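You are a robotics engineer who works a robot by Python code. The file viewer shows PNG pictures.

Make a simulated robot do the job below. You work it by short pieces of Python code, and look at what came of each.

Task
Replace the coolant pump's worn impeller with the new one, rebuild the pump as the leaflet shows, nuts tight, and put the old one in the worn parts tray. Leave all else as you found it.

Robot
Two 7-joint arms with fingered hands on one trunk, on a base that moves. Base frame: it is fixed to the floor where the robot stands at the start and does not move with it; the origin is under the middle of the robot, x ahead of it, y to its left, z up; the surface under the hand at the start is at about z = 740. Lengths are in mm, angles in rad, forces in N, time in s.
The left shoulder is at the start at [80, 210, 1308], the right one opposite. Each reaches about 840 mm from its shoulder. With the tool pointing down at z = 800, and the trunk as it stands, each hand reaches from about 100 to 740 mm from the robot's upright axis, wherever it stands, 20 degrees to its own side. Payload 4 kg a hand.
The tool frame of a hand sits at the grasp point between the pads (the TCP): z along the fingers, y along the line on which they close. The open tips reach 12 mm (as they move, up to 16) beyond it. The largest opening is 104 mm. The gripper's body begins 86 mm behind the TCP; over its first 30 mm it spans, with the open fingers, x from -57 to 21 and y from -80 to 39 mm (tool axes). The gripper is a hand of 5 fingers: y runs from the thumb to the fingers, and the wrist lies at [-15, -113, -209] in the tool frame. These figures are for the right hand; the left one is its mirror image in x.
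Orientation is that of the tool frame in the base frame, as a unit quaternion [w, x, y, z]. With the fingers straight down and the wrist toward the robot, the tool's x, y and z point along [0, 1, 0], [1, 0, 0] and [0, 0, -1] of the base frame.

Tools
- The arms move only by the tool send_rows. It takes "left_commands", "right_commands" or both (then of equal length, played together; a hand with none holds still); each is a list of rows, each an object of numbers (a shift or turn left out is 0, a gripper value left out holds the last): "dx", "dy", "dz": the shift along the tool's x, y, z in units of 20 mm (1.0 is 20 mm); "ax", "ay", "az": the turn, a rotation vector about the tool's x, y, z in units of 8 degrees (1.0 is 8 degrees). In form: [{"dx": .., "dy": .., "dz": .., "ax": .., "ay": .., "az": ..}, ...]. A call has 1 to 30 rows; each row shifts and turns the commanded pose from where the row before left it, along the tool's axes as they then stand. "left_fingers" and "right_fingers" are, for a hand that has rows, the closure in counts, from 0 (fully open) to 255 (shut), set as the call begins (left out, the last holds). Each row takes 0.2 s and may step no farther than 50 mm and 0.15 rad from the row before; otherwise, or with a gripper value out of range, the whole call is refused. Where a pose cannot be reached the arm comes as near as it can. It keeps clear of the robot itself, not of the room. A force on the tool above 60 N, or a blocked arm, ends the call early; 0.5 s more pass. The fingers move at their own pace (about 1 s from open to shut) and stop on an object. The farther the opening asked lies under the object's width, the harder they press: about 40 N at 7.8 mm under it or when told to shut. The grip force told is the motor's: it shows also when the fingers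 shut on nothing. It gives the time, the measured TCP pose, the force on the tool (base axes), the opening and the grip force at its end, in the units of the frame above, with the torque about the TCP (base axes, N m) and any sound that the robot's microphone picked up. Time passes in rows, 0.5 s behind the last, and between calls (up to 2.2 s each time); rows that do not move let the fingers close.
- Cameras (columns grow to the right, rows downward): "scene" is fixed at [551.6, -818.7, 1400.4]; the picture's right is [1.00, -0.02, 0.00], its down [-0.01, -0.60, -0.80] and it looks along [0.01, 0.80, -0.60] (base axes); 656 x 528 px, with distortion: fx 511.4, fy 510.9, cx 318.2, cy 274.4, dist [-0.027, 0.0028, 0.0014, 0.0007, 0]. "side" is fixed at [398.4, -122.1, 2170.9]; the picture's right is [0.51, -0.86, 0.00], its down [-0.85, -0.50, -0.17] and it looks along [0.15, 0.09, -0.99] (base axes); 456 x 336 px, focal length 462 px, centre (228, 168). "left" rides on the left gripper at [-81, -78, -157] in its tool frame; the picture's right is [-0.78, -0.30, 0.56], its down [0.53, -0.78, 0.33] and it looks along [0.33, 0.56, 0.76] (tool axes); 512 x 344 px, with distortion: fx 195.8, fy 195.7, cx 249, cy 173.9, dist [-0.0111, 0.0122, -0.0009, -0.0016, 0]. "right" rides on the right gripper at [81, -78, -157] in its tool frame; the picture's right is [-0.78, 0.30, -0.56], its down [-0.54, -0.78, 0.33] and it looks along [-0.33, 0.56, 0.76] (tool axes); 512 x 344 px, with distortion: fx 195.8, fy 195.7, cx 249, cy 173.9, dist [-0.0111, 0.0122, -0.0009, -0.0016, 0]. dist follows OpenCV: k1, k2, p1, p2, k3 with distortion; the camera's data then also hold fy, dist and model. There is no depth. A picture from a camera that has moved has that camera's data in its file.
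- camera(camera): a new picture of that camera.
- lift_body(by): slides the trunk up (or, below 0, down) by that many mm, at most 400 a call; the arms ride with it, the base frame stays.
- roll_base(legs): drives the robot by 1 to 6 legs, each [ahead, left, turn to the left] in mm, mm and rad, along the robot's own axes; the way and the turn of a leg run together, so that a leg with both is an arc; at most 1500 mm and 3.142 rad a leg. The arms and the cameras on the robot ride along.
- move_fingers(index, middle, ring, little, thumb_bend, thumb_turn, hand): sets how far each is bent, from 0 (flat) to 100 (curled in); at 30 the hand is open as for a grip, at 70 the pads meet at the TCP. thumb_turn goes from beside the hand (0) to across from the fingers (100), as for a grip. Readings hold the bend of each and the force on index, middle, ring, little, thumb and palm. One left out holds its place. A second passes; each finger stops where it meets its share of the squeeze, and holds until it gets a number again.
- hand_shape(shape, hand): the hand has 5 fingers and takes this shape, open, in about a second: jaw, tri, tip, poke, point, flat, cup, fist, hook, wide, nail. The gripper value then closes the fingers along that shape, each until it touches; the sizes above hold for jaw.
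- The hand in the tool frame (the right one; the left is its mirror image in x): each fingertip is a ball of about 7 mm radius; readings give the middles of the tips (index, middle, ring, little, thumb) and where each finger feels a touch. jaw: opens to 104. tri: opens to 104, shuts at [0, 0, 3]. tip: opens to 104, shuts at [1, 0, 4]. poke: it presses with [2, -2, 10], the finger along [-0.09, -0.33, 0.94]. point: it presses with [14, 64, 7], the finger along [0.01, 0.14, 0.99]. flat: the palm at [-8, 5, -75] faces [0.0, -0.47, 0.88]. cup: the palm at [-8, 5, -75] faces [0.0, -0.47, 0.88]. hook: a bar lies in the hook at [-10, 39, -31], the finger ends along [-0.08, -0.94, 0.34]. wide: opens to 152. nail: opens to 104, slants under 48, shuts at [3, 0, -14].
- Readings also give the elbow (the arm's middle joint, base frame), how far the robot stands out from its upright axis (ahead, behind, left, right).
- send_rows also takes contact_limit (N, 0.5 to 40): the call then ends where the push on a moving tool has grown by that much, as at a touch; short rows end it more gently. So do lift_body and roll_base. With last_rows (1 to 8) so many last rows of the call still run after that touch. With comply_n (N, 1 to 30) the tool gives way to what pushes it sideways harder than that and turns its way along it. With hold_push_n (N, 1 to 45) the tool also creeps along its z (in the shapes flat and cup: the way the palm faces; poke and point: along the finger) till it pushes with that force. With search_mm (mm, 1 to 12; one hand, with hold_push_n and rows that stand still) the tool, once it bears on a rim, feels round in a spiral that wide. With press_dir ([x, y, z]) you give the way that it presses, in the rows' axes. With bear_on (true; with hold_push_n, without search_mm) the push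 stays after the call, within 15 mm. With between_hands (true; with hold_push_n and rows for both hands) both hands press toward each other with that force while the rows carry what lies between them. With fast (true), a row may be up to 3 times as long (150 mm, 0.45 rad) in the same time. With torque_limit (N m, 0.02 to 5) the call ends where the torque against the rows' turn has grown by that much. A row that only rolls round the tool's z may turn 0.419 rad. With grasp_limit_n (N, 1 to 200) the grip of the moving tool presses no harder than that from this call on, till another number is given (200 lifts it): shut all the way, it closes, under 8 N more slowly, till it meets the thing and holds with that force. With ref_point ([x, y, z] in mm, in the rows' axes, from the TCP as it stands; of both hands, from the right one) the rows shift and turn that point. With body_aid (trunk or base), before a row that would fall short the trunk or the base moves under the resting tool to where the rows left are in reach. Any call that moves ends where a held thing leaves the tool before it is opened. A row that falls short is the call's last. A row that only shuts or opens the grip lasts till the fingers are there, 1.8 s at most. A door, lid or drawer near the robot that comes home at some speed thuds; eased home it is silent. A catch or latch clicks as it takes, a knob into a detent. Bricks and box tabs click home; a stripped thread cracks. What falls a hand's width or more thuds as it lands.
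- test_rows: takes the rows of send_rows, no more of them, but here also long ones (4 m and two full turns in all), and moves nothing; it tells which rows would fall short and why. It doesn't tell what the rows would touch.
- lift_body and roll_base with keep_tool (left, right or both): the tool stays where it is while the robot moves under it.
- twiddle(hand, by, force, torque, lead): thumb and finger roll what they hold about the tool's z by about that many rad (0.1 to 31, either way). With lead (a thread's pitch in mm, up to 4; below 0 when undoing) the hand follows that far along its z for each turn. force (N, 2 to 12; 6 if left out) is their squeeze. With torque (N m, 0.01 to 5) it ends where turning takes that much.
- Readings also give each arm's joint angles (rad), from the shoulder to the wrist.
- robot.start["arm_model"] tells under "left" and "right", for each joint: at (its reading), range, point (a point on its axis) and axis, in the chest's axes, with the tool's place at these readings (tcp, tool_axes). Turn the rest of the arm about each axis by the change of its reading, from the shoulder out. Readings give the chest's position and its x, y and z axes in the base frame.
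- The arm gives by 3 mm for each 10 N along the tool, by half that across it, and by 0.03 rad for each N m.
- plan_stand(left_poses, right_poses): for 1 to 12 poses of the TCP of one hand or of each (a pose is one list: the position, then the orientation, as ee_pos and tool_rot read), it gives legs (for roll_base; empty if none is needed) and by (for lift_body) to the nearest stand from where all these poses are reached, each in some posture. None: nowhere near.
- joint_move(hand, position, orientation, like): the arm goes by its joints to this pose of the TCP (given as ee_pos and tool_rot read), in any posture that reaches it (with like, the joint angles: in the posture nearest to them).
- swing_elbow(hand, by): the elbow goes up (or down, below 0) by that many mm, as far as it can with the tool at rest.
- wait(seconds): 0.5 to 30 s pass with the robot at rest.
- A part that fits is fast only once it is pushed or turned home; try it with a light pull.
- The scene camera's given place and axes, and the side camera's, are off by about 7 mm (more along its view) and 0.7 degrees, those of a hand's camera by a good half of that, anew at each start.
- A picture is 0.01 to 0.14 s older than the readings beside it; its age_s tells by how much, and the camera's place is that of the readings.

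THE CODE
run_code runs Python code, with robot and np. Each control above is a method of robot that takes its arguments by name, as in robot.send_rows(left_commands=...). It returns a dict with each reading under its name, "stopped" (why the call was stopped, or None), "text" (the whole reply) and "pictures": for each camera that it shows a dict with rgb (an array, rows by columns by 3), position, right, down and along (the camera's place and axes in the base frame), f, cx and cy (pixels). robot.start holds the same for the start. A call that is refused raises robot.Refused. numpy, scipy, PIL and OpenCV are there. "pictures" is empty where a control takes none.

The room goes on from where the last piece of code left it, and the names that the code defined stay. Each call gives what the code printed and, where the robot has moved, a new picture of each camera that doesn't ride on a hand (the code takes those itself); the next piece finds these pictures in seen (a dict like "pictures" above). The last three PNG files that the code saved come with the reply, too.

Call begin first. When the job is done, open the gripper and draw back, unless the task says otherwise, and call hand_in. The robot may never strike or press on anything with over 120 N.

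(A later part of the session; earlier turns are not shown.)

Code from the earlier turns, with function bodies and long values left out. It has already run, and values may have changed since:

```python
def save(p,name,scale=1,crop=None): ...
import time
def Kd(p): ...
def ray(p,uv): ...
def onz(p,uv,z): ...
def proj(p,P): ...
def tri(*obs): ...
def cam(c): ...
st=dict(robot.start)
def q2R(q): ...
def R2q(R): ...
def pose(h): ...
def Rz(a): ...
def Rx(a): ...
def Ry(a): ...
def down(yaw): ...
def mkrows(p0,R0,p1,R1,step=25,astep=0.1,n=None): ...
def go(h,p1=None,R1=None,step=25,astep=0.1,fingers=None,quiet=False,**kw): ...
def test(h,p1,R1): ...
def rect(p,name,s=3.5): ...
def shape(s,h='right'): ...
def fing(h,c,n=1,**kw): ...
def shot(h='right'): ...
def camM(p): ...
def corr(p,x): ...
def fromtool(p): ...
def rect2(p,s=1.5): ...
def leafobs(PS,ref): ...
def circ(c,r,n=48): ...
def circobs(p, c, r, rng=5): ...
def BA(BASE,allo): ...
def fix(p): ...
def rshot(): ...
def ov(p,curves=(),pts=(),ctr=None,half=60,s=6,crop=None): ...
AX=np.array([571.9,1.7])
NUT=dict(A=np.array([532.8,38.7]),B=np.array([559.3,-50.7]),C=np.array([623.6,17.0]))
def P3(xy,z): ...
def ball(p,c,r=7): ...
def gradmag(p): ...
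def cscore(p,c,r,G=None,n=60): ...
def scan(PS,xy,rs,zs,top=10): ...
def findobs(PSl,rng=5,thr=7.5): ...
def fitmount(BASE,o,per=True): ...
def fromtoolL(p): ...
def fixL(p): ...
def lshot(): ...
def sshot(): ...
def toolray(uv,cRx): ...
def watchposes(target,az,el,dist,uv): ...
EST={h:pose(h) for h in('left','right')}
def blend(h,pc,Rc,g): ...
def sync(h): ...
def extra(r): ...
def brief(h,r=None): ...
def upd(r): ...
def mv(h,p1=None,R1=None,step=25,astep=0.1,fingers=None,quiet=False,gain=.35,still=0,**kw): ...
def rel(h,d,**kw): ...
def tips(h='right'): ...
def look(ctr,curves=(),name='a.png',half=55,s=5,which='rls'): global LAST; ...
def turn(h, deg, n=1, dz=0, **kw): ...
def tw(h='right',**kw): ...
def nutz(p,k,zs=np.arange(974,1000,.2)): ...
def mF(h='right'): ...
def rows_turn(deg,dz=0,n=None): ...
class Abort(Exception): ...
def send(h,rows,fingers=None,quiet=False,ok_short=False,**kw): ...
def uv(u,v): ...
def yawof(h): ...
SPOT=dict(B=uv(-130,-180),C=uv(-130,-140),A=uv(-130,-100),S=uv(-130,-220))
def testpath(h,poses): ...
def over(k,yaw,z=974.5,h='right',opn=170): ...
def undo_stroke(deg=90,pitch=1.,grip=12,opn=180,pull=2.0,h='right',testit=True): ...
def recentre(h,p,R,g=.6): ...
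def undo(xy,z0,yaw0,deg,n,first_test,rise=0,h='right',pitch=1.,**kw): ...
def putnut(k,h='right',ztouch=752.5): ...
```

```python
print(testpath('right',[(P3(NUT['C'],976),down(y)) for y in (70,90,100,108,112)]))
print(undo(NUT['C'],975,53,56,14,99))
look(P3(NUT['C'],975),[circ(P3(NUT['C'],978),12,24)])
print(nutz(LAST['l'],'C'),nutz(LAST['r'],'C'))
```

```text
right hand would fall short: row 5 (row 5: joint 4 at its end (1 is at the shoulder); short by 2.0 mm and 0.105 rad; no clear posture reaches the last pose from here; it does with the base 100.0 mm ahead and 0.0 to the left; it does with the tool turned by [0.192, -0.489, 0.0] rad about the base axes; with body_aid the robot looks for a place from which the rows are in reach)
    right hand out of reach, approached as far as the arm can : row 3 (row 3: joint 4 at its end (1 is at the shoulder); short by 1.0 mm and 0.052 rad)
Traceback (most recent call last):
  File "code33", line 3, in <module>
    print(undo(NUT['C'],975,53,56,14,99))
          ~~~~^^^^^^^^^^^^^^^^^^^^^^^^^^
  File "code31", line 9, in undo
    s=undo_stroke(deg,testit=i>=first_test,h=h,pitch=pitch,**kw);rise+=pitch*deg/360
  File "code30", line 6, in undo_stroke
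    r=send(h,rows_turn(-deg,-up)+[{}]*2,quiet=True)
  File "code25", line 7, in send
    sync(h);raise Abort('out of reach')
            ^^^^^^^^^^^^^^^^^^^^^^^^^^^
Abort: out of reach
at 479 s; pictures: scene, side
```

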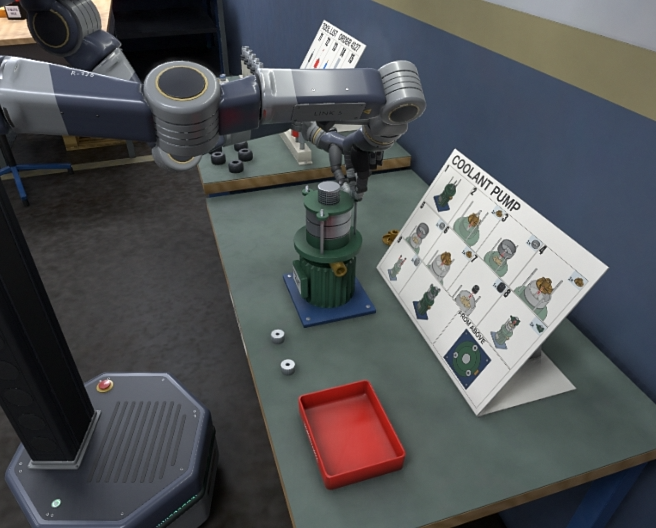

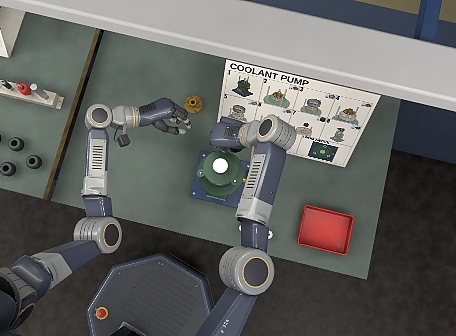

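```python
brief('right')
send('right',[{}]*3,fingers=182)
mv('right',P3(NUT['C'],975),down(53),astep=.14)
t0=time.time()
print(undo(NUT['C'],975,53,48,14,99,rise=.15,opn=184),time.time()-t0)
look(P3(NUT['C'],975),[circ(P3(NUT['C'],978),12,24)])
print(nutz(LAST['l'],'C'),nutz(LAST['r'],'C'))
```

```text
[479.2] r p=[622.9  18.1 973.8] yaw=105.3 tilt=[-0.004, 0.003] F=[-0.9, -1.5, 1.2] T=[0.03, -0.02, -0.07] w=19.6 g=12.3 ff=(9.7, 0.0, 11.0)
[481.1] r p=[623.3  18.6 973.9] yaw=105.1 tilt=[-0.004, 0.001] F=[1.2, 0.1, 1.0] T=[0.0, -0.01, -0.01] w=31.7 g=0.0 ff=(0.0, 0.1, 0.0)
[483.0] r p=[623.6  15.4 976.6] yaw=53.2 tilt=[0.0, -0.006] F=[-0.7, -0.7, 0.2] T=[-0.01, -0.03, -0.01] w=31.6 g=0.0 ff=(0.0, 0.0, 0.1)
z=974.7 g=11.8 w=21.4 y=15.4,-16.3 F0=[ 0.2 -0.3  0.2] F1=[-0.58 -2.55  0.35] Tz=-0.02 pull=[]
z=974.8 g=12.6 w=19.9 y=15.7,-16.4 F0=[0.2  0.08 0.18] F1=[ 0.71  0.13 -0.1 ] Tz=-0.01 pull=[]
z=975.9 g=11.8 w=18.6 y=13.6,-17.6 F0=[0.42 0.11 0.03] F1=[-1.91 -0.43  0.18] Tz=-0.03 pull=[]
z=976.6 g=12.3 w=18.5 y=14.8,-16.9 F0=[ 0.37  0.18 -0.06] F1=[-0.54 -1.29  0.29] Tz=0.0 pull=[]
z=974.9 g=11.8 w=17.5 y=15.4,-15.8 F0=[0.93 0.37 0.17] F1=[ 1.06 -1.66 -0.03] Tz=-0.05 pull=[]
z=976.3 g=12.1 w=17.6 y=15.0,-17.7 F0=[0.25 0.25 0.21] F1=[-1.31 -0.57 -0.23] Tz=-0.01 pull=[]
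z=975.0 g=11.9 w=19.8 y=15.8,-16.9 F0=[ 0.67  0.35 -0.09] F1=[-0.9  -2.27  0.58] Tz=-0.02 pull=[]
z=976.2 g=12.1 w=17.9 y=15.3,-15.9 F0=[0.03 0.06 0.18] F1=[ 0.34 -1.83 -0.37] Tz=-0.05 pull=[]
z=977.6 g=12.1 w=16.0 y=15.3,-16.1 F0=[0.45 0.52 0.09] F1=[-0.55 -0.41  0.28] Tz=0.01 pull=[]
z=975.7 g=11.8 w=17.5 y=14.8,-16.8 F0=[0.55 0.55 0.17] F1=[-0.88 -1.3   0.2 ] Tz=0.0 pull=[]
z=976.1 g=12.1 w=18.3 y=14.9,-17.5 F0=[ 1.05  0.02 -0.14] F1=[-0.06 -1.8   0.05] Tz=-0.01 pull=[]
z=976.6 g=12.2 w=18.0 y=15.3,-16.7 F0=[0.32 0.41 0.09] F1=[-1.22 -1.05  0.42] Tz=-0.02 pull=[]
z=977.4 g=11.7 w=17.0 y=14.7,-17.3 F0=[1.44 0.94 0.22] F1=[-1.39  0.8  -0.01] Tz=0.02 pull=[]
z=977.0 g=12.5 w=14.1 y=14.9,-17.4 F0=[-0.22 -0.1   0.23] F1=[-2.15 -2.07 -0.14] Tz=-0.03 pull=[]
('on', 14, 2.0166666666666666) 112.28257179260254
(np.float64(980.2), np.float64(4.9)) (np.float64(979.6), np.float64(6.0))
at 569 s; pictures: scene, side, a.png
```

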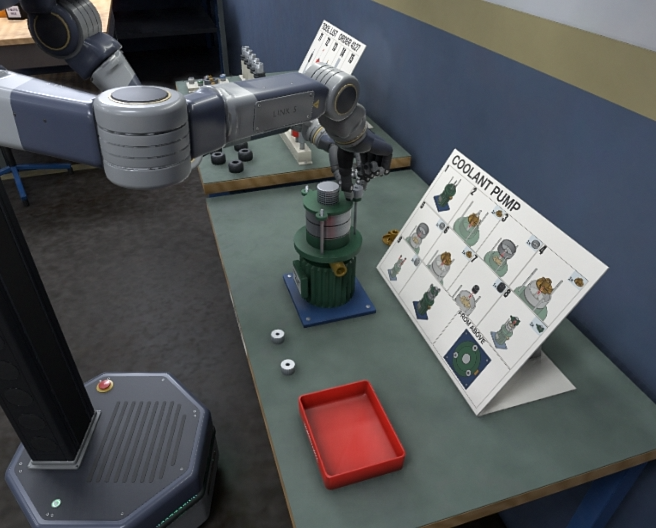

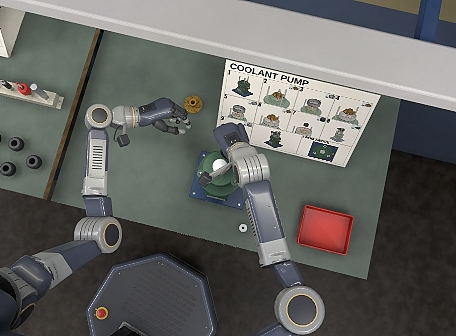

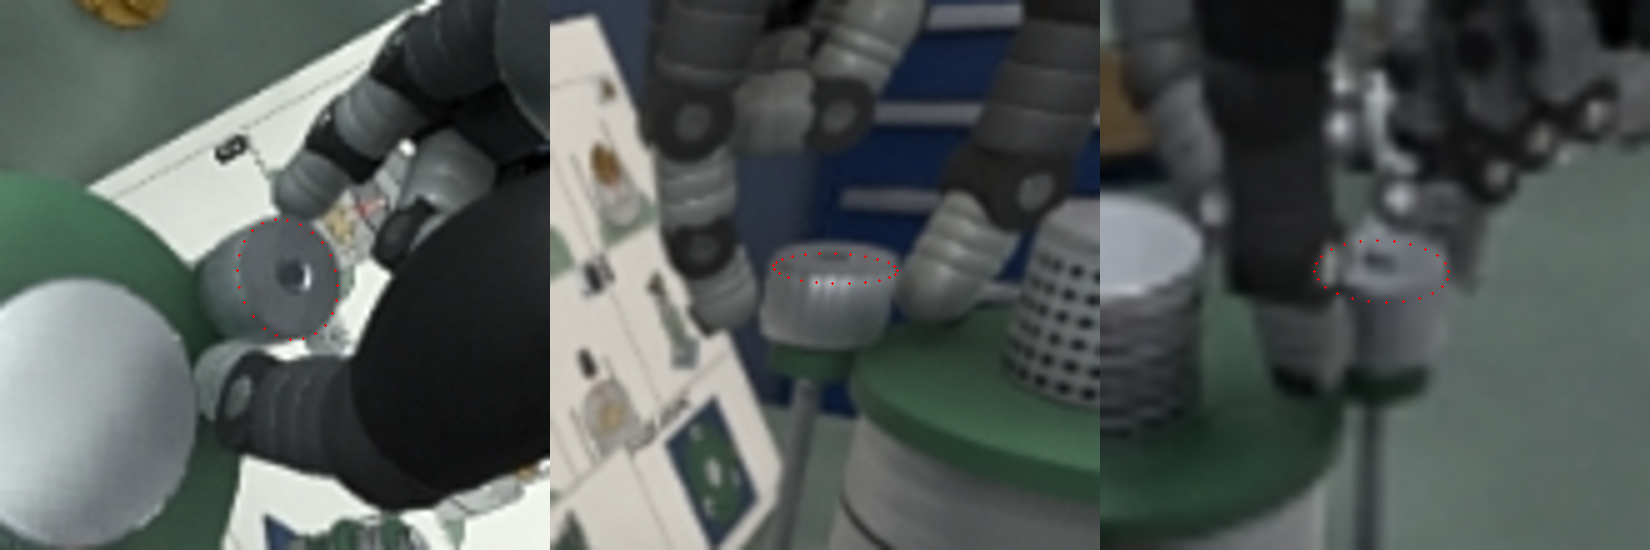

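```python
res=undo(NUT['C'],975,56,46,22,15,rise=2.0,opn=186);print(res)
look(P3(NUT['C'],975),[circ(P3(NUT['C'],978),12,24)])
```

```text
z=975.7 g=12.4 w=16.6 y=14.8,-15.2 F0=[ 0.38 -0.18  0.03] F1=[-1.04 -2.01  0.03] Tz=-0.02 pull=[]
z=977.4 g=12.1 w=17.0 y=15.5,-16.1 F0=[-0.59 -0.15 -0.13] F1=[-3.41 -2.28  0.49] Tz=-0.07 pull=[]
z=977.3 g=12.6 w=16.6 y=14.6,-17.0 F0=[-0.33 -0.45  0.34] F1=[-1.6  -2.67  0.2 ] Tz=-0.02 pull=[]
z=977.2 g=11.9 w=19.4 y=15.2,-17.5 F0=[-0.18 -0.25  0.1 ] F1=[-2.34 -1.25  0.48] Tz=-0.02 pull=[]
z=976.4 g=11.9 w=19.2 y=15.5,-15.3 F0=[ 0.1  -0.21 -0.02] F1=[-1.31 -1.71  0.03] Tz=0.0 pull=[]
z=977.2 g=12.2 w=19.8 y=15.4,-16.7 F0=[ 0.22 -0.27 -0.31] F1=[-0.77 -1.68 -0.05] Tz=-0.03 pull=[]
z=978.2 g=12.2 w=20.0 y=15.0,-17.2 F0=[-0.13 -0.38 -0.06] F1=[-1.5  -2.23 -0.06] Tz=-0.04 pull=[]
z=978.0 g=11.6 w=20.4 y=15.3,-17.7 F0=[-0.09 -0.18  0.12] F1=[-1.44 -2.17  0.22] Tz=-0.03 pull=[]
z=976.5 g=12.0 w=17.5 y=15.7,-16.0 F0=[-0.22 -0.13  0.24] F1=[-0.44 -1.81  1.18] Tz=0.0 pull=[]
z=978.5 g=11.9 w=17.6 y=14.9,-15.7 F0=[-0.14 -0.67  0.16] F1=[-0.44 -2.22  0.23] Tz=-0.01 pull=[]
z=977.2 g=12.3 w=16.0 y=15.9,-15.6 F0=[ 0.18 -0.29  0.11] F1=[-1.04 -2.34  0.45] Tz=0.0 pull=[]
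z=979.7 g=11.9 w=15.8 y=16.2,-15.5 F0=[ 0.22  0.01 -0.03] F1=[ 0.11 -1.98  0.2 ] Tz=-0.01 pull=[]
z=979.4 g=11.9 w=17.1 y=15.9,-16.0 F0=[-0.07 -0.48  0.12] F1=[-1.17 -2.44  0.2 ] Tz=-0.02 pull=[]
z=977.3 g=12.0 w=17.5 y=16.3,-15.3 F0=[0.67 0.42 0.24] F1=[ 2.04 -2.59  0.46] Tz=-0.04 pull=[]
z=980.3 g=11.9 w=16.6 y=15.1,-16.7 F0=[ 0.15 -0.48  0.36] F1=[-0.59  0.15  0.1 ] Tz=0.0 pull=[]
z=979.1 g=11.7 w=15.7 y=14.9,-17.4 F0=[ 0.21 -0.08  0.17] F1=[-1.66 -0.68  0.27] Tz=0.04 pull=[-3.47]
z=979.4 g=12.3 w=15.1 y=15.4,-16.9 F0=[0.67 0.19 0.12] F1=[-1.12  0.19  0.04] Tz=-0.01 pull=[-0.79, -0.79, -0.27]
('free', 17, 4.1722222222222225)
at 679 s; pictures: scene, side, a.png
```

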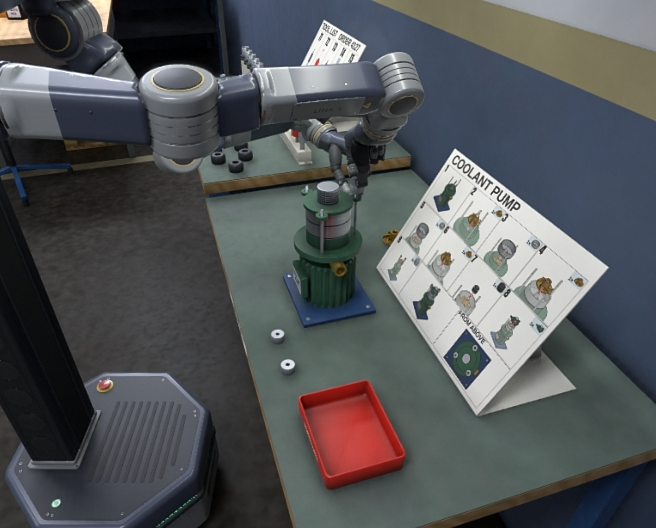

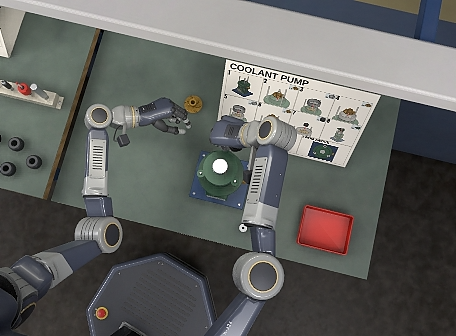

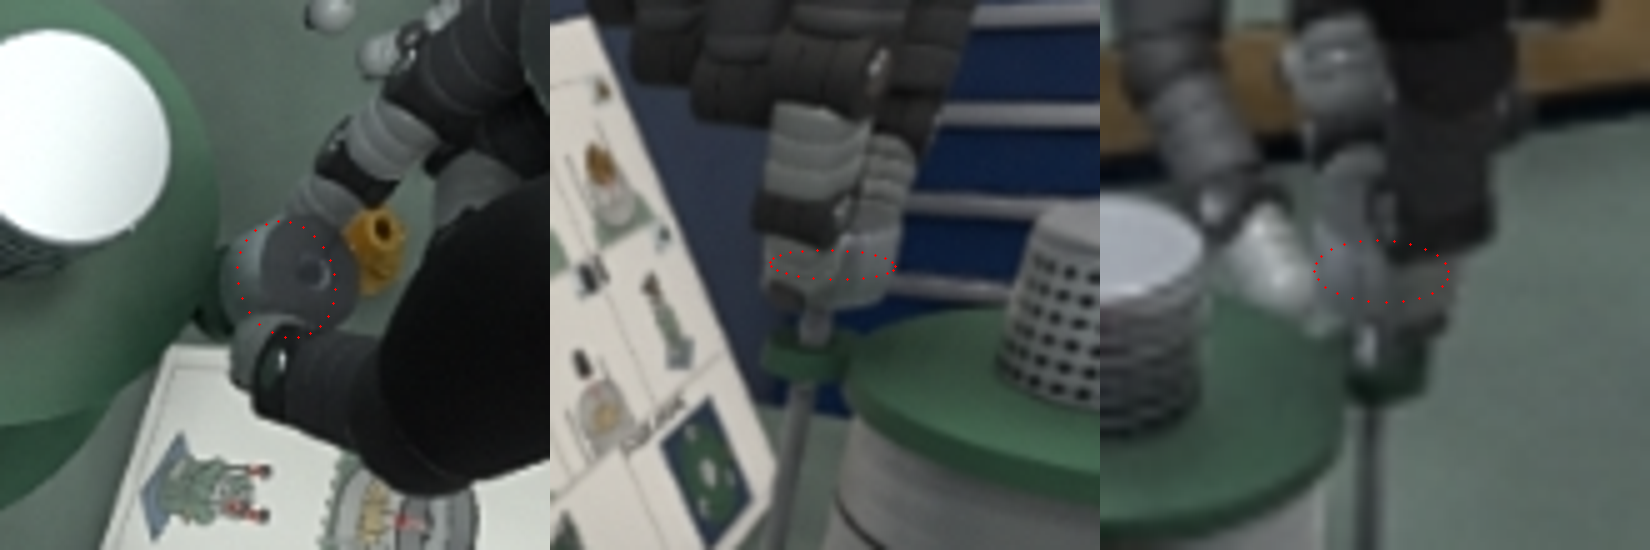

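```python
mv('right',P3(NUT['C'],EST['right'][0][2]+6),down(92),step=2)
putnut('C')
mv('right',[570,-110,1030],down(20))
look(P3(AX,970),[circ(P3(AX,962),46)],half=90,s=4,which='rl')
V1=LAST.copy()
```

```text
[680.5] r p=[624.5  16.5 992.2] yaw=92.2 tilt=[-0.0, 0.002] F=[-0.2, 0.3, -0.7] T=[0.01, -0.05, 0.0] w=15.1 g=11.6 ff=(11.4, 0.0, 11.5)
[692.8] r p=[ 487.4 -169.   751.8] yaw=17.1 tilt=[0.003, 0.0] F=[-1.0, 0.1, 0.6] T=[-0.01, 0.0, -0.02] w=15.1 g=12.1 ff=(11.3, 0.0, 11.3) STOP=stopped in row 12 (right hand): the force on the tool changed by as much as was asked; the
   tips [ 1.4 13.5  4.6] [  0.6 -17.3   2.7] touch [[1.1, 10.2, 3.6], None, None, None, [0.6, -11.9, 3.2]] meanF None
[701.2] r p=[ 571.4 -110.4 1028.8] yaw=20.0 tilt=[-0.001, -0.002] F=[-0.6, 0.0, 0.3] T=[0.07, 0.01, 0.01] w=33.7 g=0.1 ff=(0.0, 0.0, 0.0)
at 701 s; pictures: scene, side, b.png, a.png
```

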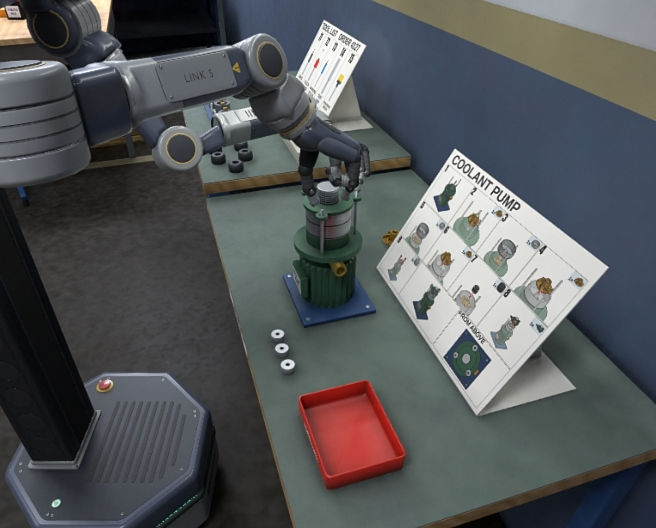

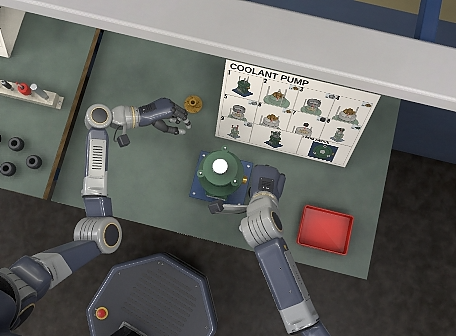

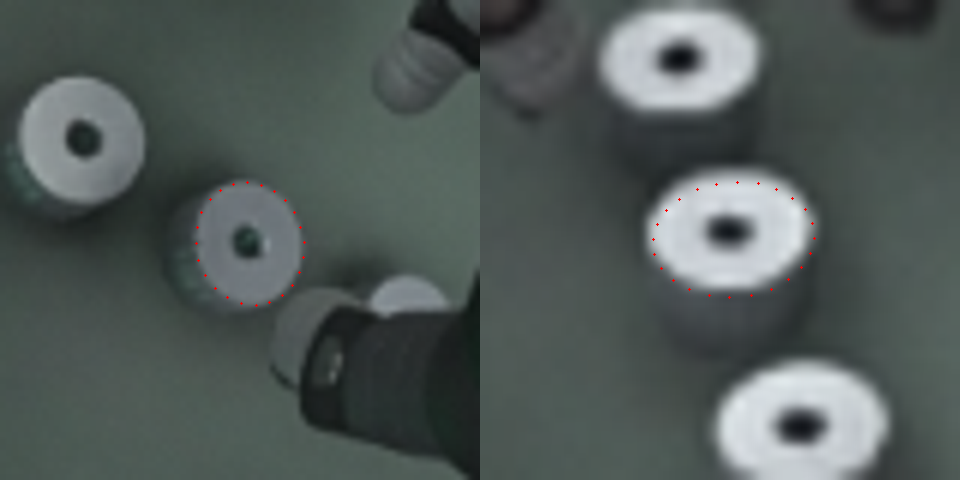

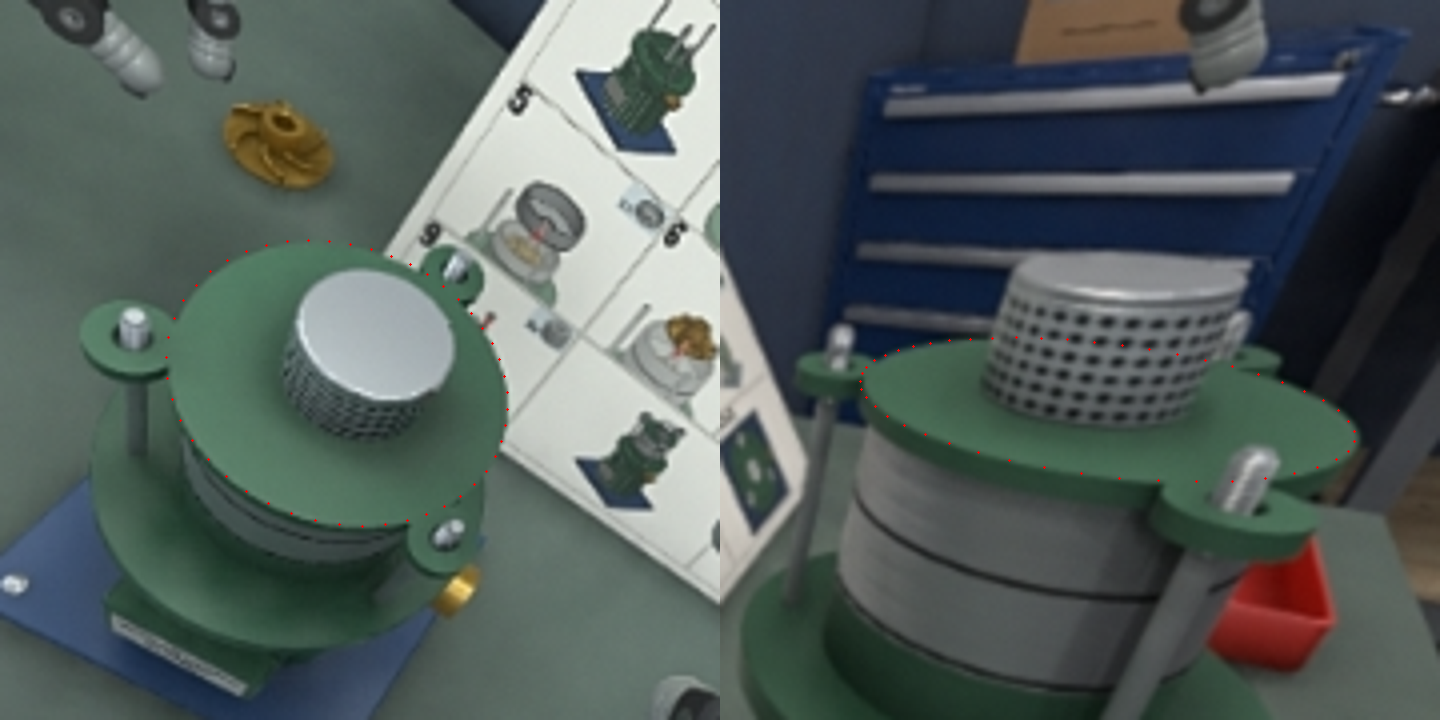

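```python
shape('tri');send('right',[{}]*2,fingers=115,quiet=True)
mv('right',P3(AX,1030),down(40));mv('right',P3(AX,1005),quiet=True)
r=mv('right',P3(AX,981),step=4,contact_limit=3)
send('right',[{}]*7,fingers=255,grasp_limit_n=20);tips();print(st['right_fingertips'][1],mF())
COVER_GRASP=(EST['right'][0].copy(),40)
for i in range(3):
    rel('right',[0,0,3],still=3);print(mF())
    if mF()[2]<-10: raise Abort('stuck')
look(P3(AX,970),[circ(P3(AX,962),46)],half=90,s=4,which='rl')
```

```text
[705.5] r p=[ 571.5    2.5 1031.4] yaw=39.8 tilt=[0.0, -0.004] F=[0.5, 0.4, -0.6] T=[0.0, 0.0, 0.05] w=56.7 g=0.0 ff=(0.0, 0.1, 0.0)
[708.2] r p=[573.4   0.8 979.4] yaw=39.8 tilt=[-0.001, -0.002] F=[1.2, 0.1, -0.1] T=[0.01, 0.0, 0.01] w=56.7 g=0.1 ff=(0.0, 0.0, 0.1)
[710.7] r p=[573.4   0.4 979.2] yaw=39.8 tilt=[-0.001, -0.002] F=[0.3, -0.6, -0.1] T=[0.02, -0.01, -0.01] w=30.9 g=13.8 ff=(7.5, 6.8, 13.0)
   tips [ 8.9 19.4  4.1] [  0.2 -25.9   3.5] touch [[8.2, 15.6, 3.7], [-6.9, 15.2, 4.1], None, None, [1.4, -21.1, 3.1]] meanF None
[-9.4, 20.7, 3.9] [0.43 0.17 0.09]
[711.7] r p=[572.9   1.  983. ] yaw=39.8 tilt=[-0.001, -0.002] F=[0.4, 0.0, -3.8] T=[0.0, 0.01, -0.01] w=29.2 g=19.9 ff=(10.4, 9.0, 18.8)
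[ 0.22  0.   -4.15]
[712.5] r p=[572.3   1.5 984.3] yaw=39.8 tilt=[-0.001, -0.002] F=[0.5, -0.7, -4.4] T=[-0.02, -0.03, 0.07] w=28.5 g=20.4 ff=(10.4, 9.2, 18.9)
[ 0.61  0.13 -4.18]
[713.4] r p=[572.5   1.4 988.5] yaw=39.8 tilt=[-0.001, -0.002] F=[1.5, 0.3, -3.8] T=[0.01, -0.04, -0.01] w=28.5 g=19.9 ff=(10.4, 9.0, 18.9)
[ 0.26  0.1  -4.21]
at 713 s; pictures: scene, side, a.png
```

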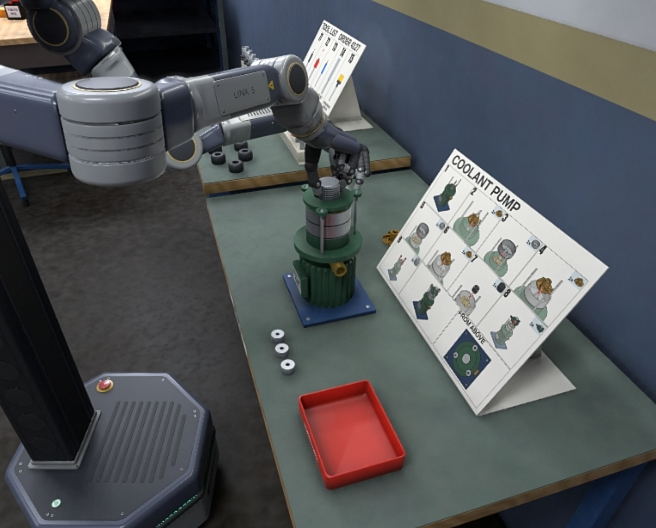

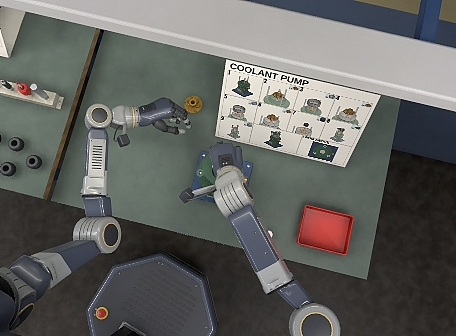

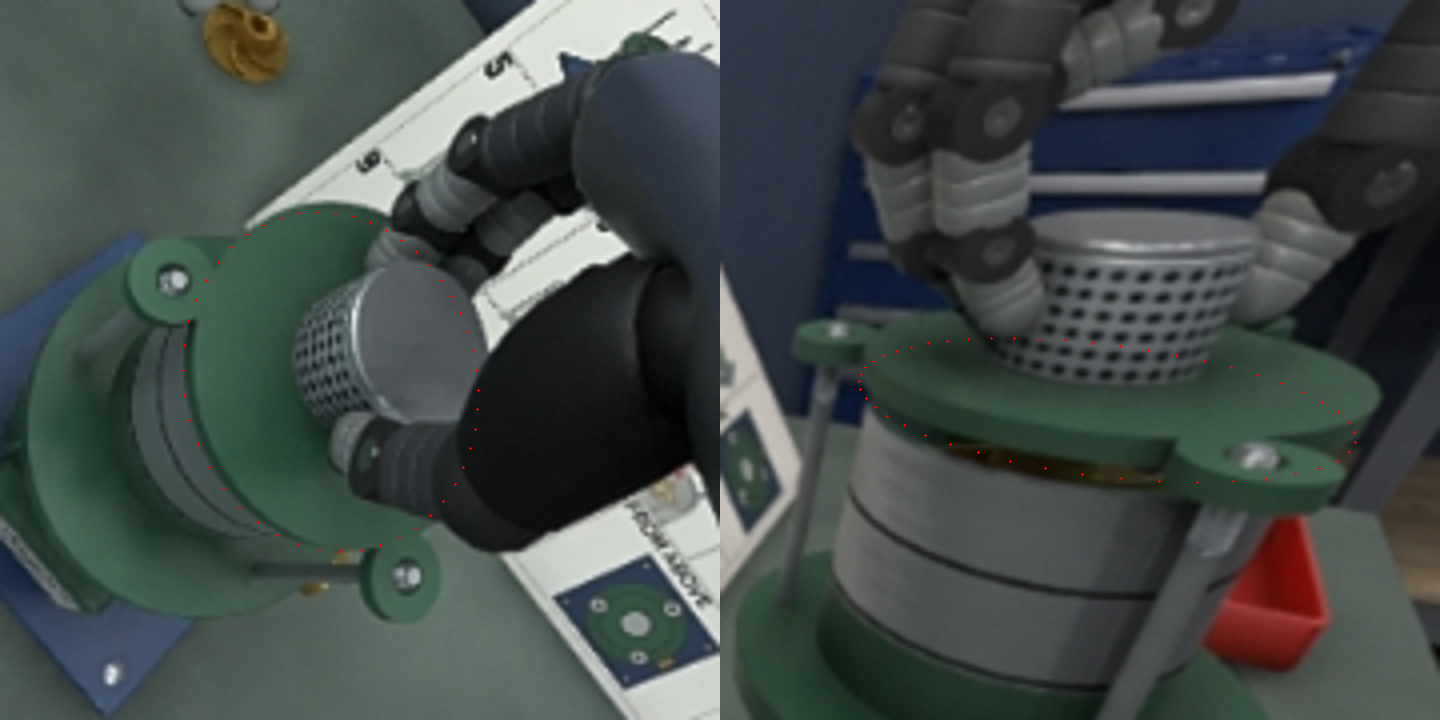

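```python
r=mv('right',P3(EST['right'][0],1040),step=4,contact_limit=4)
if r['stopped']: raise Abort('x')
look(P3(AX,985),half=90,s=4,which='rl',name='b.png')
SPOT['cover']=uv(45,-190)
print(testpath('right',[(P3(SPOT['cover'],1040),down(40)),(P3(SPOT['cover'],760),down(40))]))
mv('right',P3(SPOT['cover'],1040),step=15)
mv('right',P3(SPOT['cover'],785),step=15)
r=mv('right',P3(SPOT['cover'],755),step=1.5,contact_limit=3.5);print(mF())
look(P3(SPOT['cover'],760),half=90,s=4,which='rs')
```

```text
[716.5] r p=[ 573.5    1.5 1040.4] yaw=39.8 tilt=[-0.001, -0.002] F=[0.7, 0.7, -4.8] T=[0.0, -0.02, -0.02] w=28.5 g=20.2 ff=(10.6, 8.8, 18.8)
every row is in reach
[720.1] r p=[ 666.6 -168.2 1039.4] yaw=39.8 tilt=[-0.001, -0.002] F=[-0.7, -0.3, -4.1] T=[-0.02, -0.02, -0.04] w=28.5 g=20.0 ff=(9.9, 9.3, 18.6)
[724.0] r p=[ 669.  -166.9  786.2] yaw=39.8 tilt=[-0.001, -0.002] F=[-0.2, -0.1, -4.6] T=[0.01, 0.02, 0.0] w=28.6 g=20.4 ff=(10.3, 8.2, 17.9)
[727.8] r p=[ 668.2 -167.3  768.3] yaw=39.8 tilt=[0.001, 0.002] F=[0.0, 1.0, -3.3] T=[0.05, -0.04, 0.02] w=27.3 g=19.5 ff=(10.5, 10.3, 18.6) STOP=stopped in row 16 (right hand): the force on the tool changed by as much as was asked; the
[ 0.   1.  -3.3]
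at 728 s; pictures: scene, side, b.png, a.png
```

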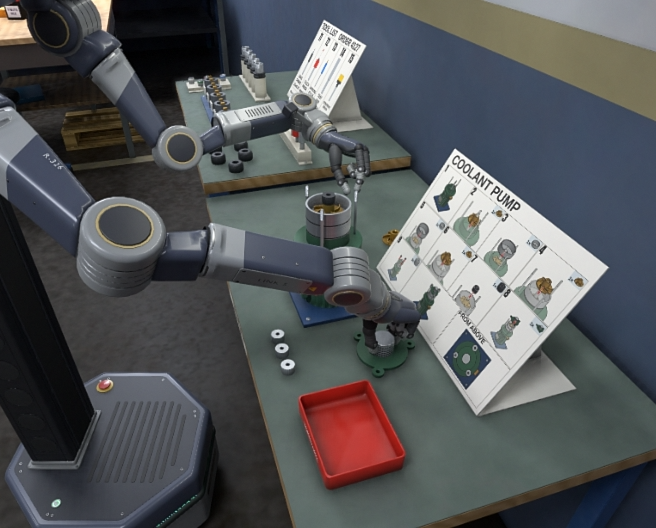

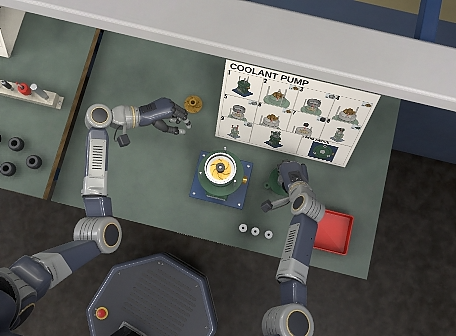

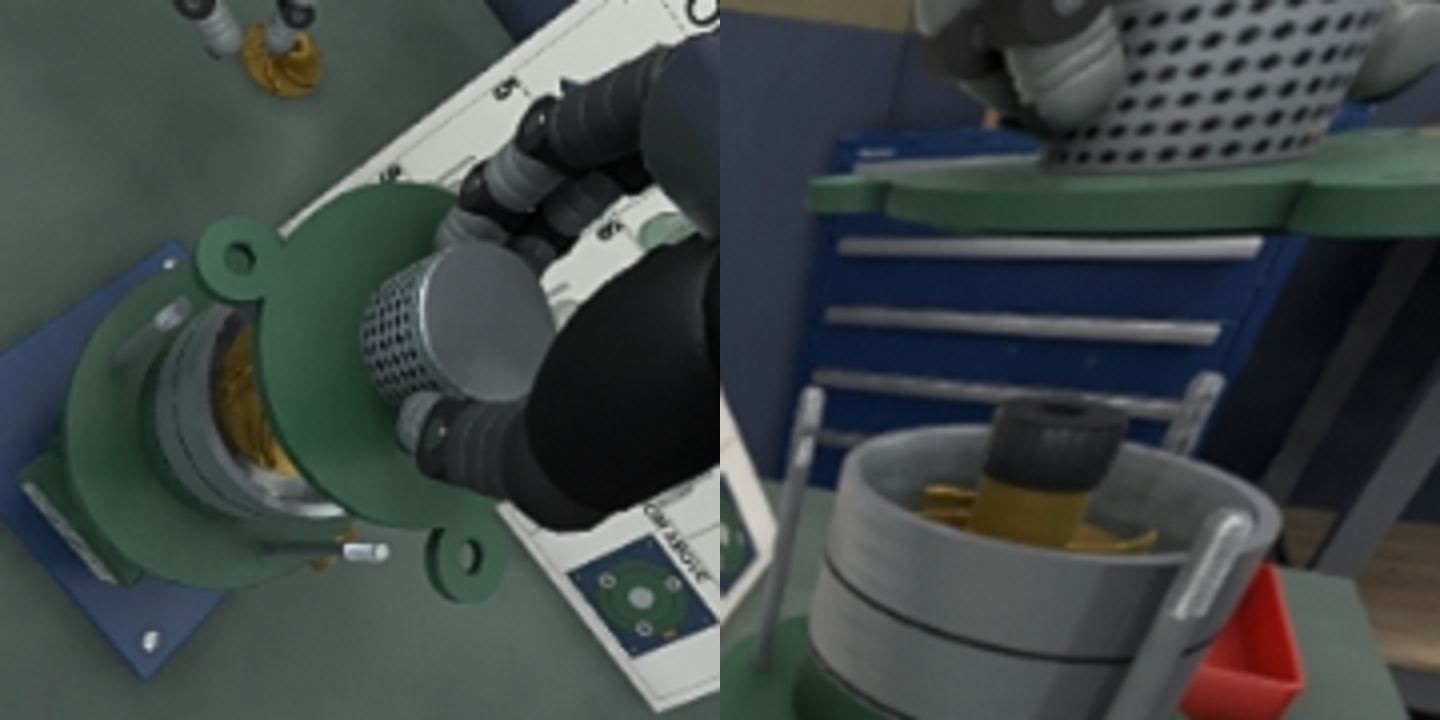

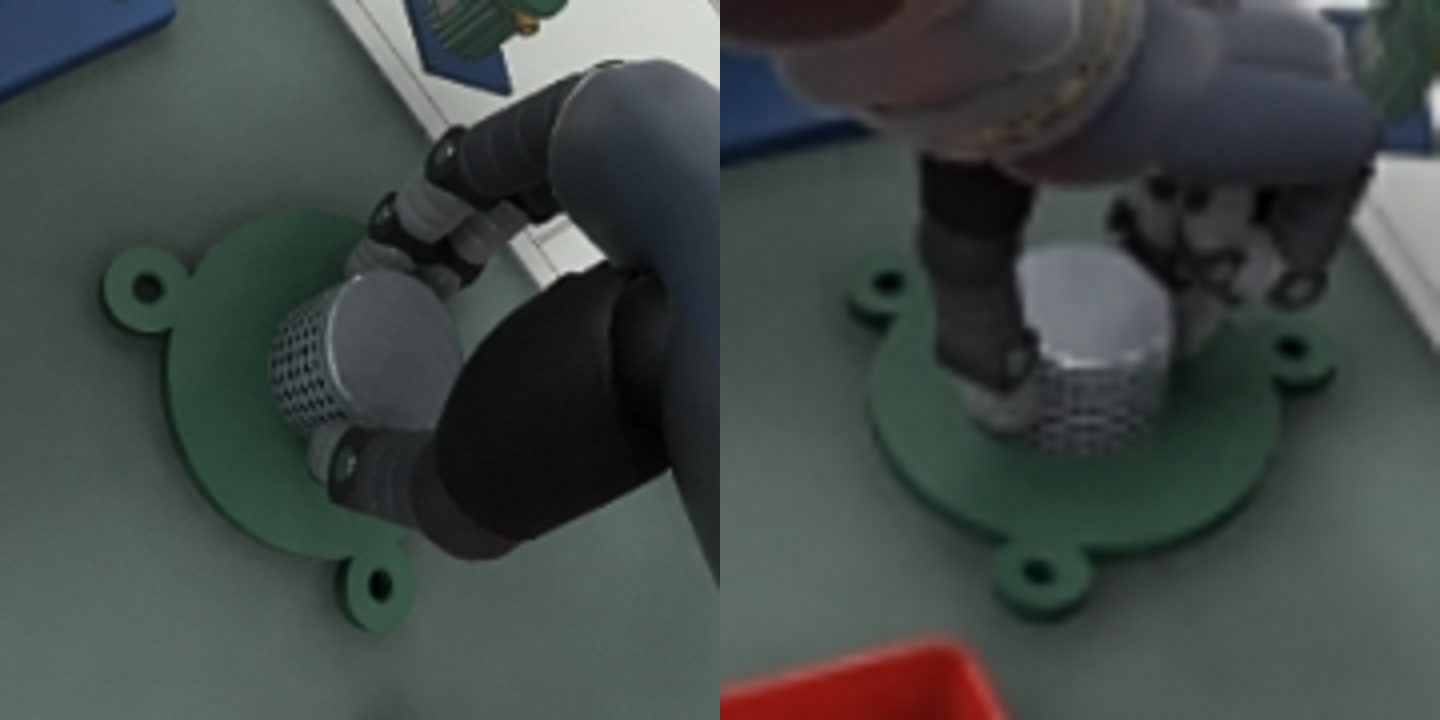

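```python
def settle(h,fz=-0.3,step=1.,n=8):
    for i in range(n):
        rel(h,[0,0,-step],still=3,quiet=True,gain=0);print('  z',st[h+'_ee_pos'][2],mF(h))
        if mF(h)[2]>fz:return True
    raise Abort('not settled')
settle('right')
COVER_PUT=pose('right')
send('right',[{}]*4,fingers=115)
rel('right',[0,0,30],step=6);rel('right',[0,0,30],quiet=True)
look(P3(SPOT['cover'],760),[circ(P3(SPOT['cover'],747),46)],half=90,s=4,which='rs',name='b.png')
mv('right',P3(SPOT['cover'],1030),quiet=True)
shape('tip');send('right',[{}]*2,fingers=150,quiet=True)
mv('right',[640,-70,1010],down(20))
look(P3(AX,950),half=70,s=6,which='rl');V2=[LAST['r'],LAST['l']]
```

```text
z 768.3 [-0.17 -0.24 -2.59]
  z 768.6 [-1.01 -1.    1.04]
[733.0] r p=[ 669.  -167.1  767.3] yaw=39.8 tilt=[0.0, 0.0] F=[0.4, 0.6, -0.8] T=[-0.01, -0.01, 0.02] w=57.9 g=0.1 ff=(0.0, 0.0, 0.1)
[734.2] r p=[ 668.4 -166.   796.4] yaw=39.8 tilt=[0.0, 0.0] F=[0.0, 0.4, -0.1] T=[-0.01, 0.01, 0.03] w=57.7 g=0.0 ff=(0.0, 0.0, 0.0)
[742.5] r p=[ 639.5  -70.5 1008.8] yaw=20.4 tilt=[-0.0, 0.003] F=[-0.1, -0.1, 0.1] T=[-0.01, -0.01, 0.0] w=43.2 g=0.1 ff=(0.0, 0.1, 0.0)
at 743 s; pictures: scene, side, b.png, a.png
```

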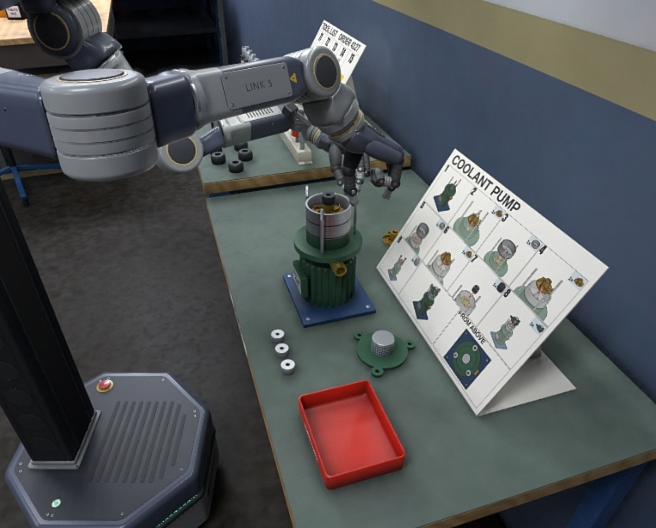

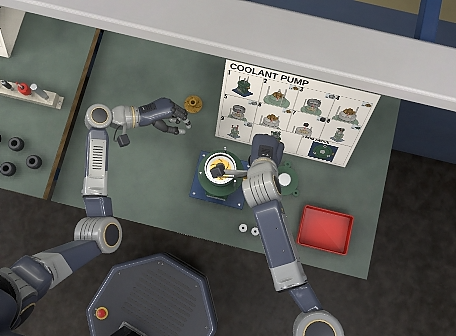

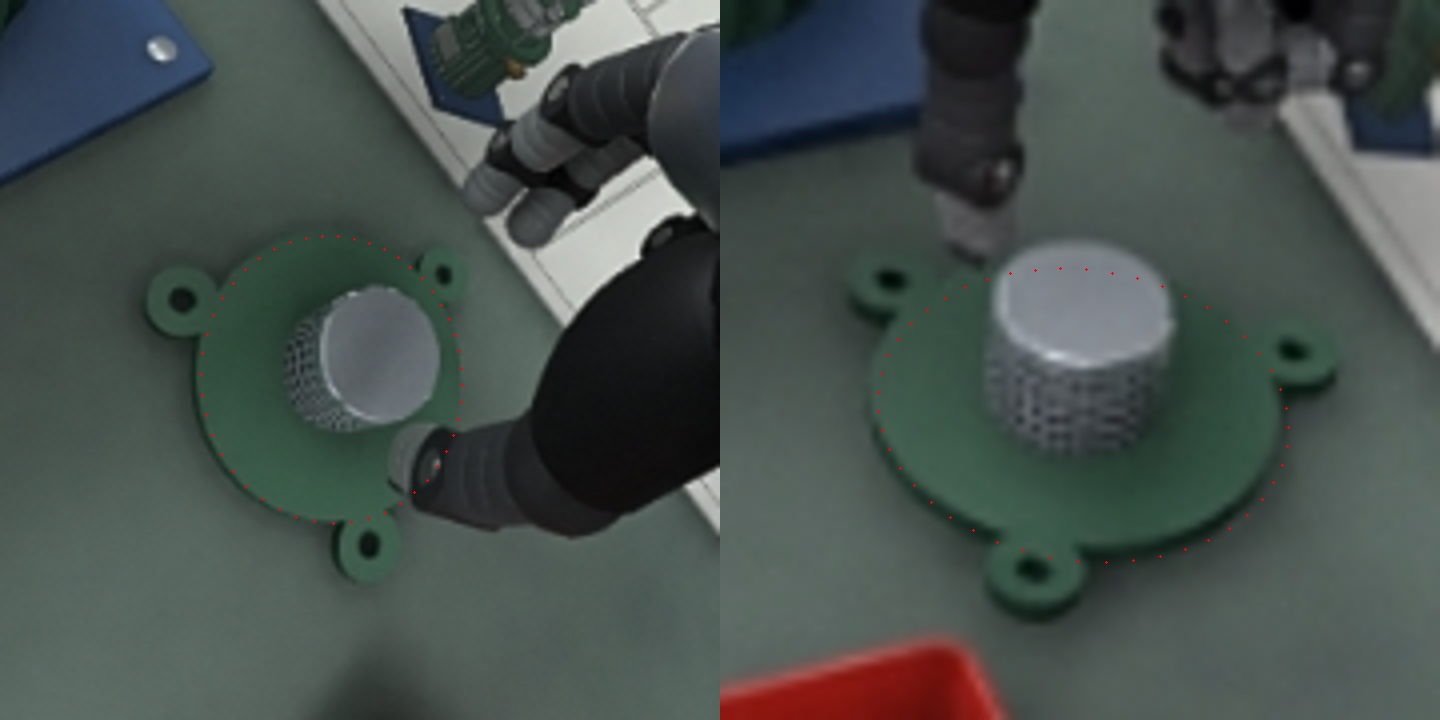

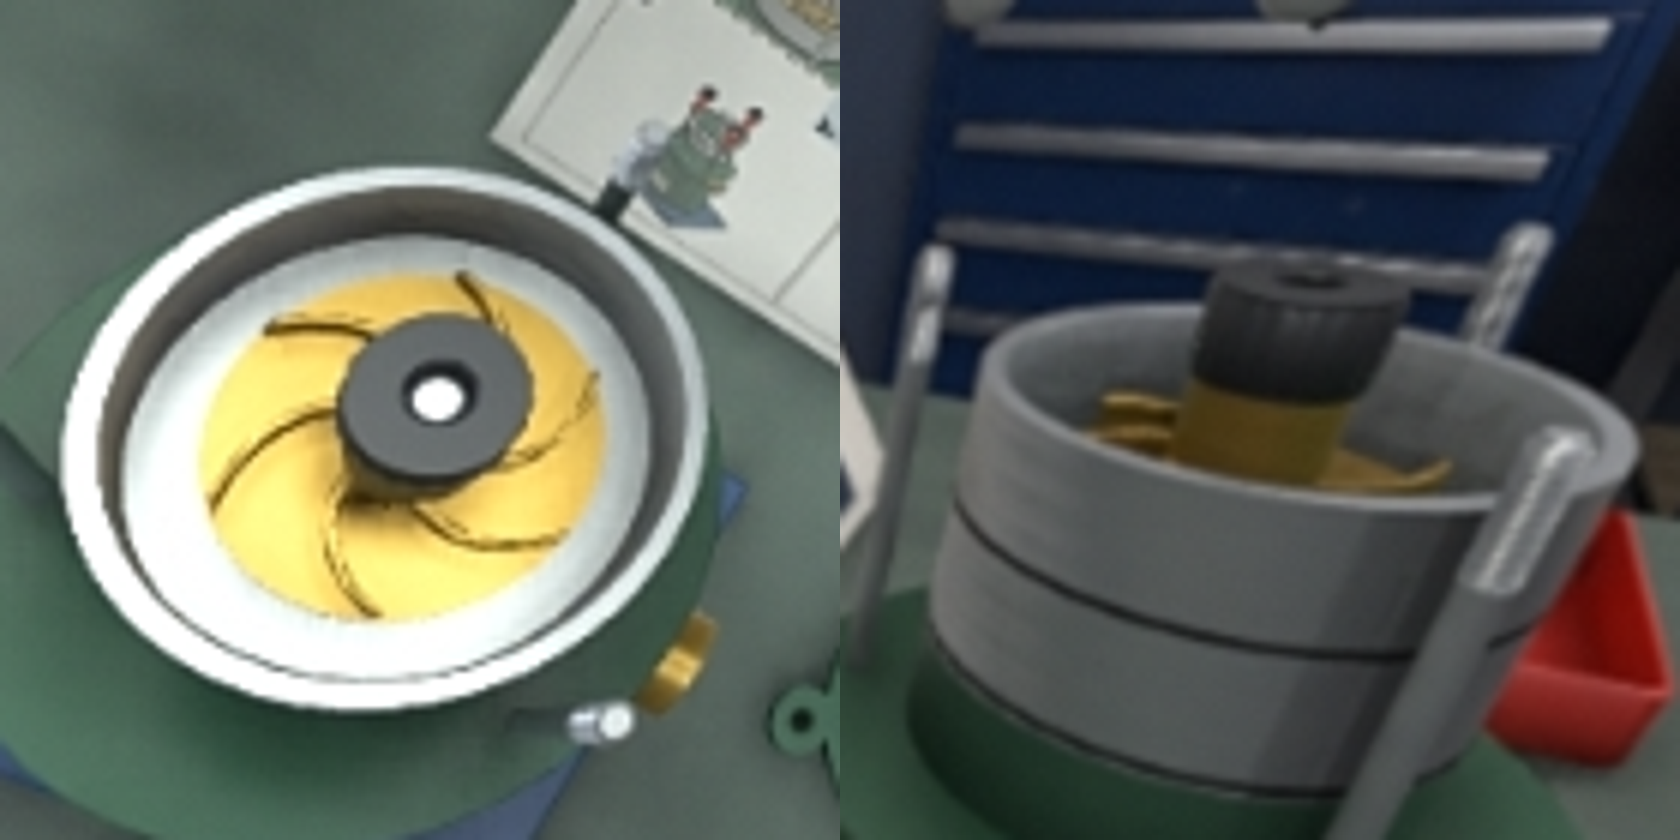

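```python
for pos,y in [([590,-90,1005],20),([590,-20,1010],65),([560,-40,1010],-25)]:
    mv('right',pos,down(y),quiet=True,still=2);V2.append(rshot())
V2.append(sshot())
print('nut');scan(V2,AX,np.arange(9,15,.25),np.arange(945,982,.5),4)
print('ring');scan(V2,AX,np.arange(34,46,.5),np.arange(925,962,.5),5)
print('imp');scan(V2,AX,np.arange(24,32,.5),np.arange(925,950,.5),3)
def fitc(PS,c,r,fixr=False):
    from scipy.optimize import minimize
    Gs=[gradmag(p) for p in PS]
    f=lambda x:-np.mean([cscore(p,x[:3],r if fixr else x[3],G) for p,G in zip(PS,Gs)])
    x0=np.r_[c,r];s=minimize(f,x0,method='Nelder-Mead',options=dict(initial_simplex=np.vstack([x0,x0+np.eye(4)*.8]),xatol=.05,fatol=.002))
    return s.x,round(-s.fun,2)
save(np.hstack([ov(p,ctr=P3(AX,950),half=55,s=5) for p in V2[2:5]]),'a.png')
```

```text
nut
r 11.75 z 974.0 4.91
r 13.0 z 969.0 4.19
r 13.0 z 965.5 4.05
r 12.25 z 959.0 4.04
ring
r 42.0 z 956.0 7.98
r 38.5 z 956.0 7.21
r 37.5 z 932.0 5.16
r 42.5 z 931.0 4.15
r 42.0 z 934.5 4.13
imp
r 29.0 z 937.5 4.31
r 29.5 z 927.0 4.02
r 27.5 z 945.0 3.82
at 750 s; pictures: scene, side, a.png
```

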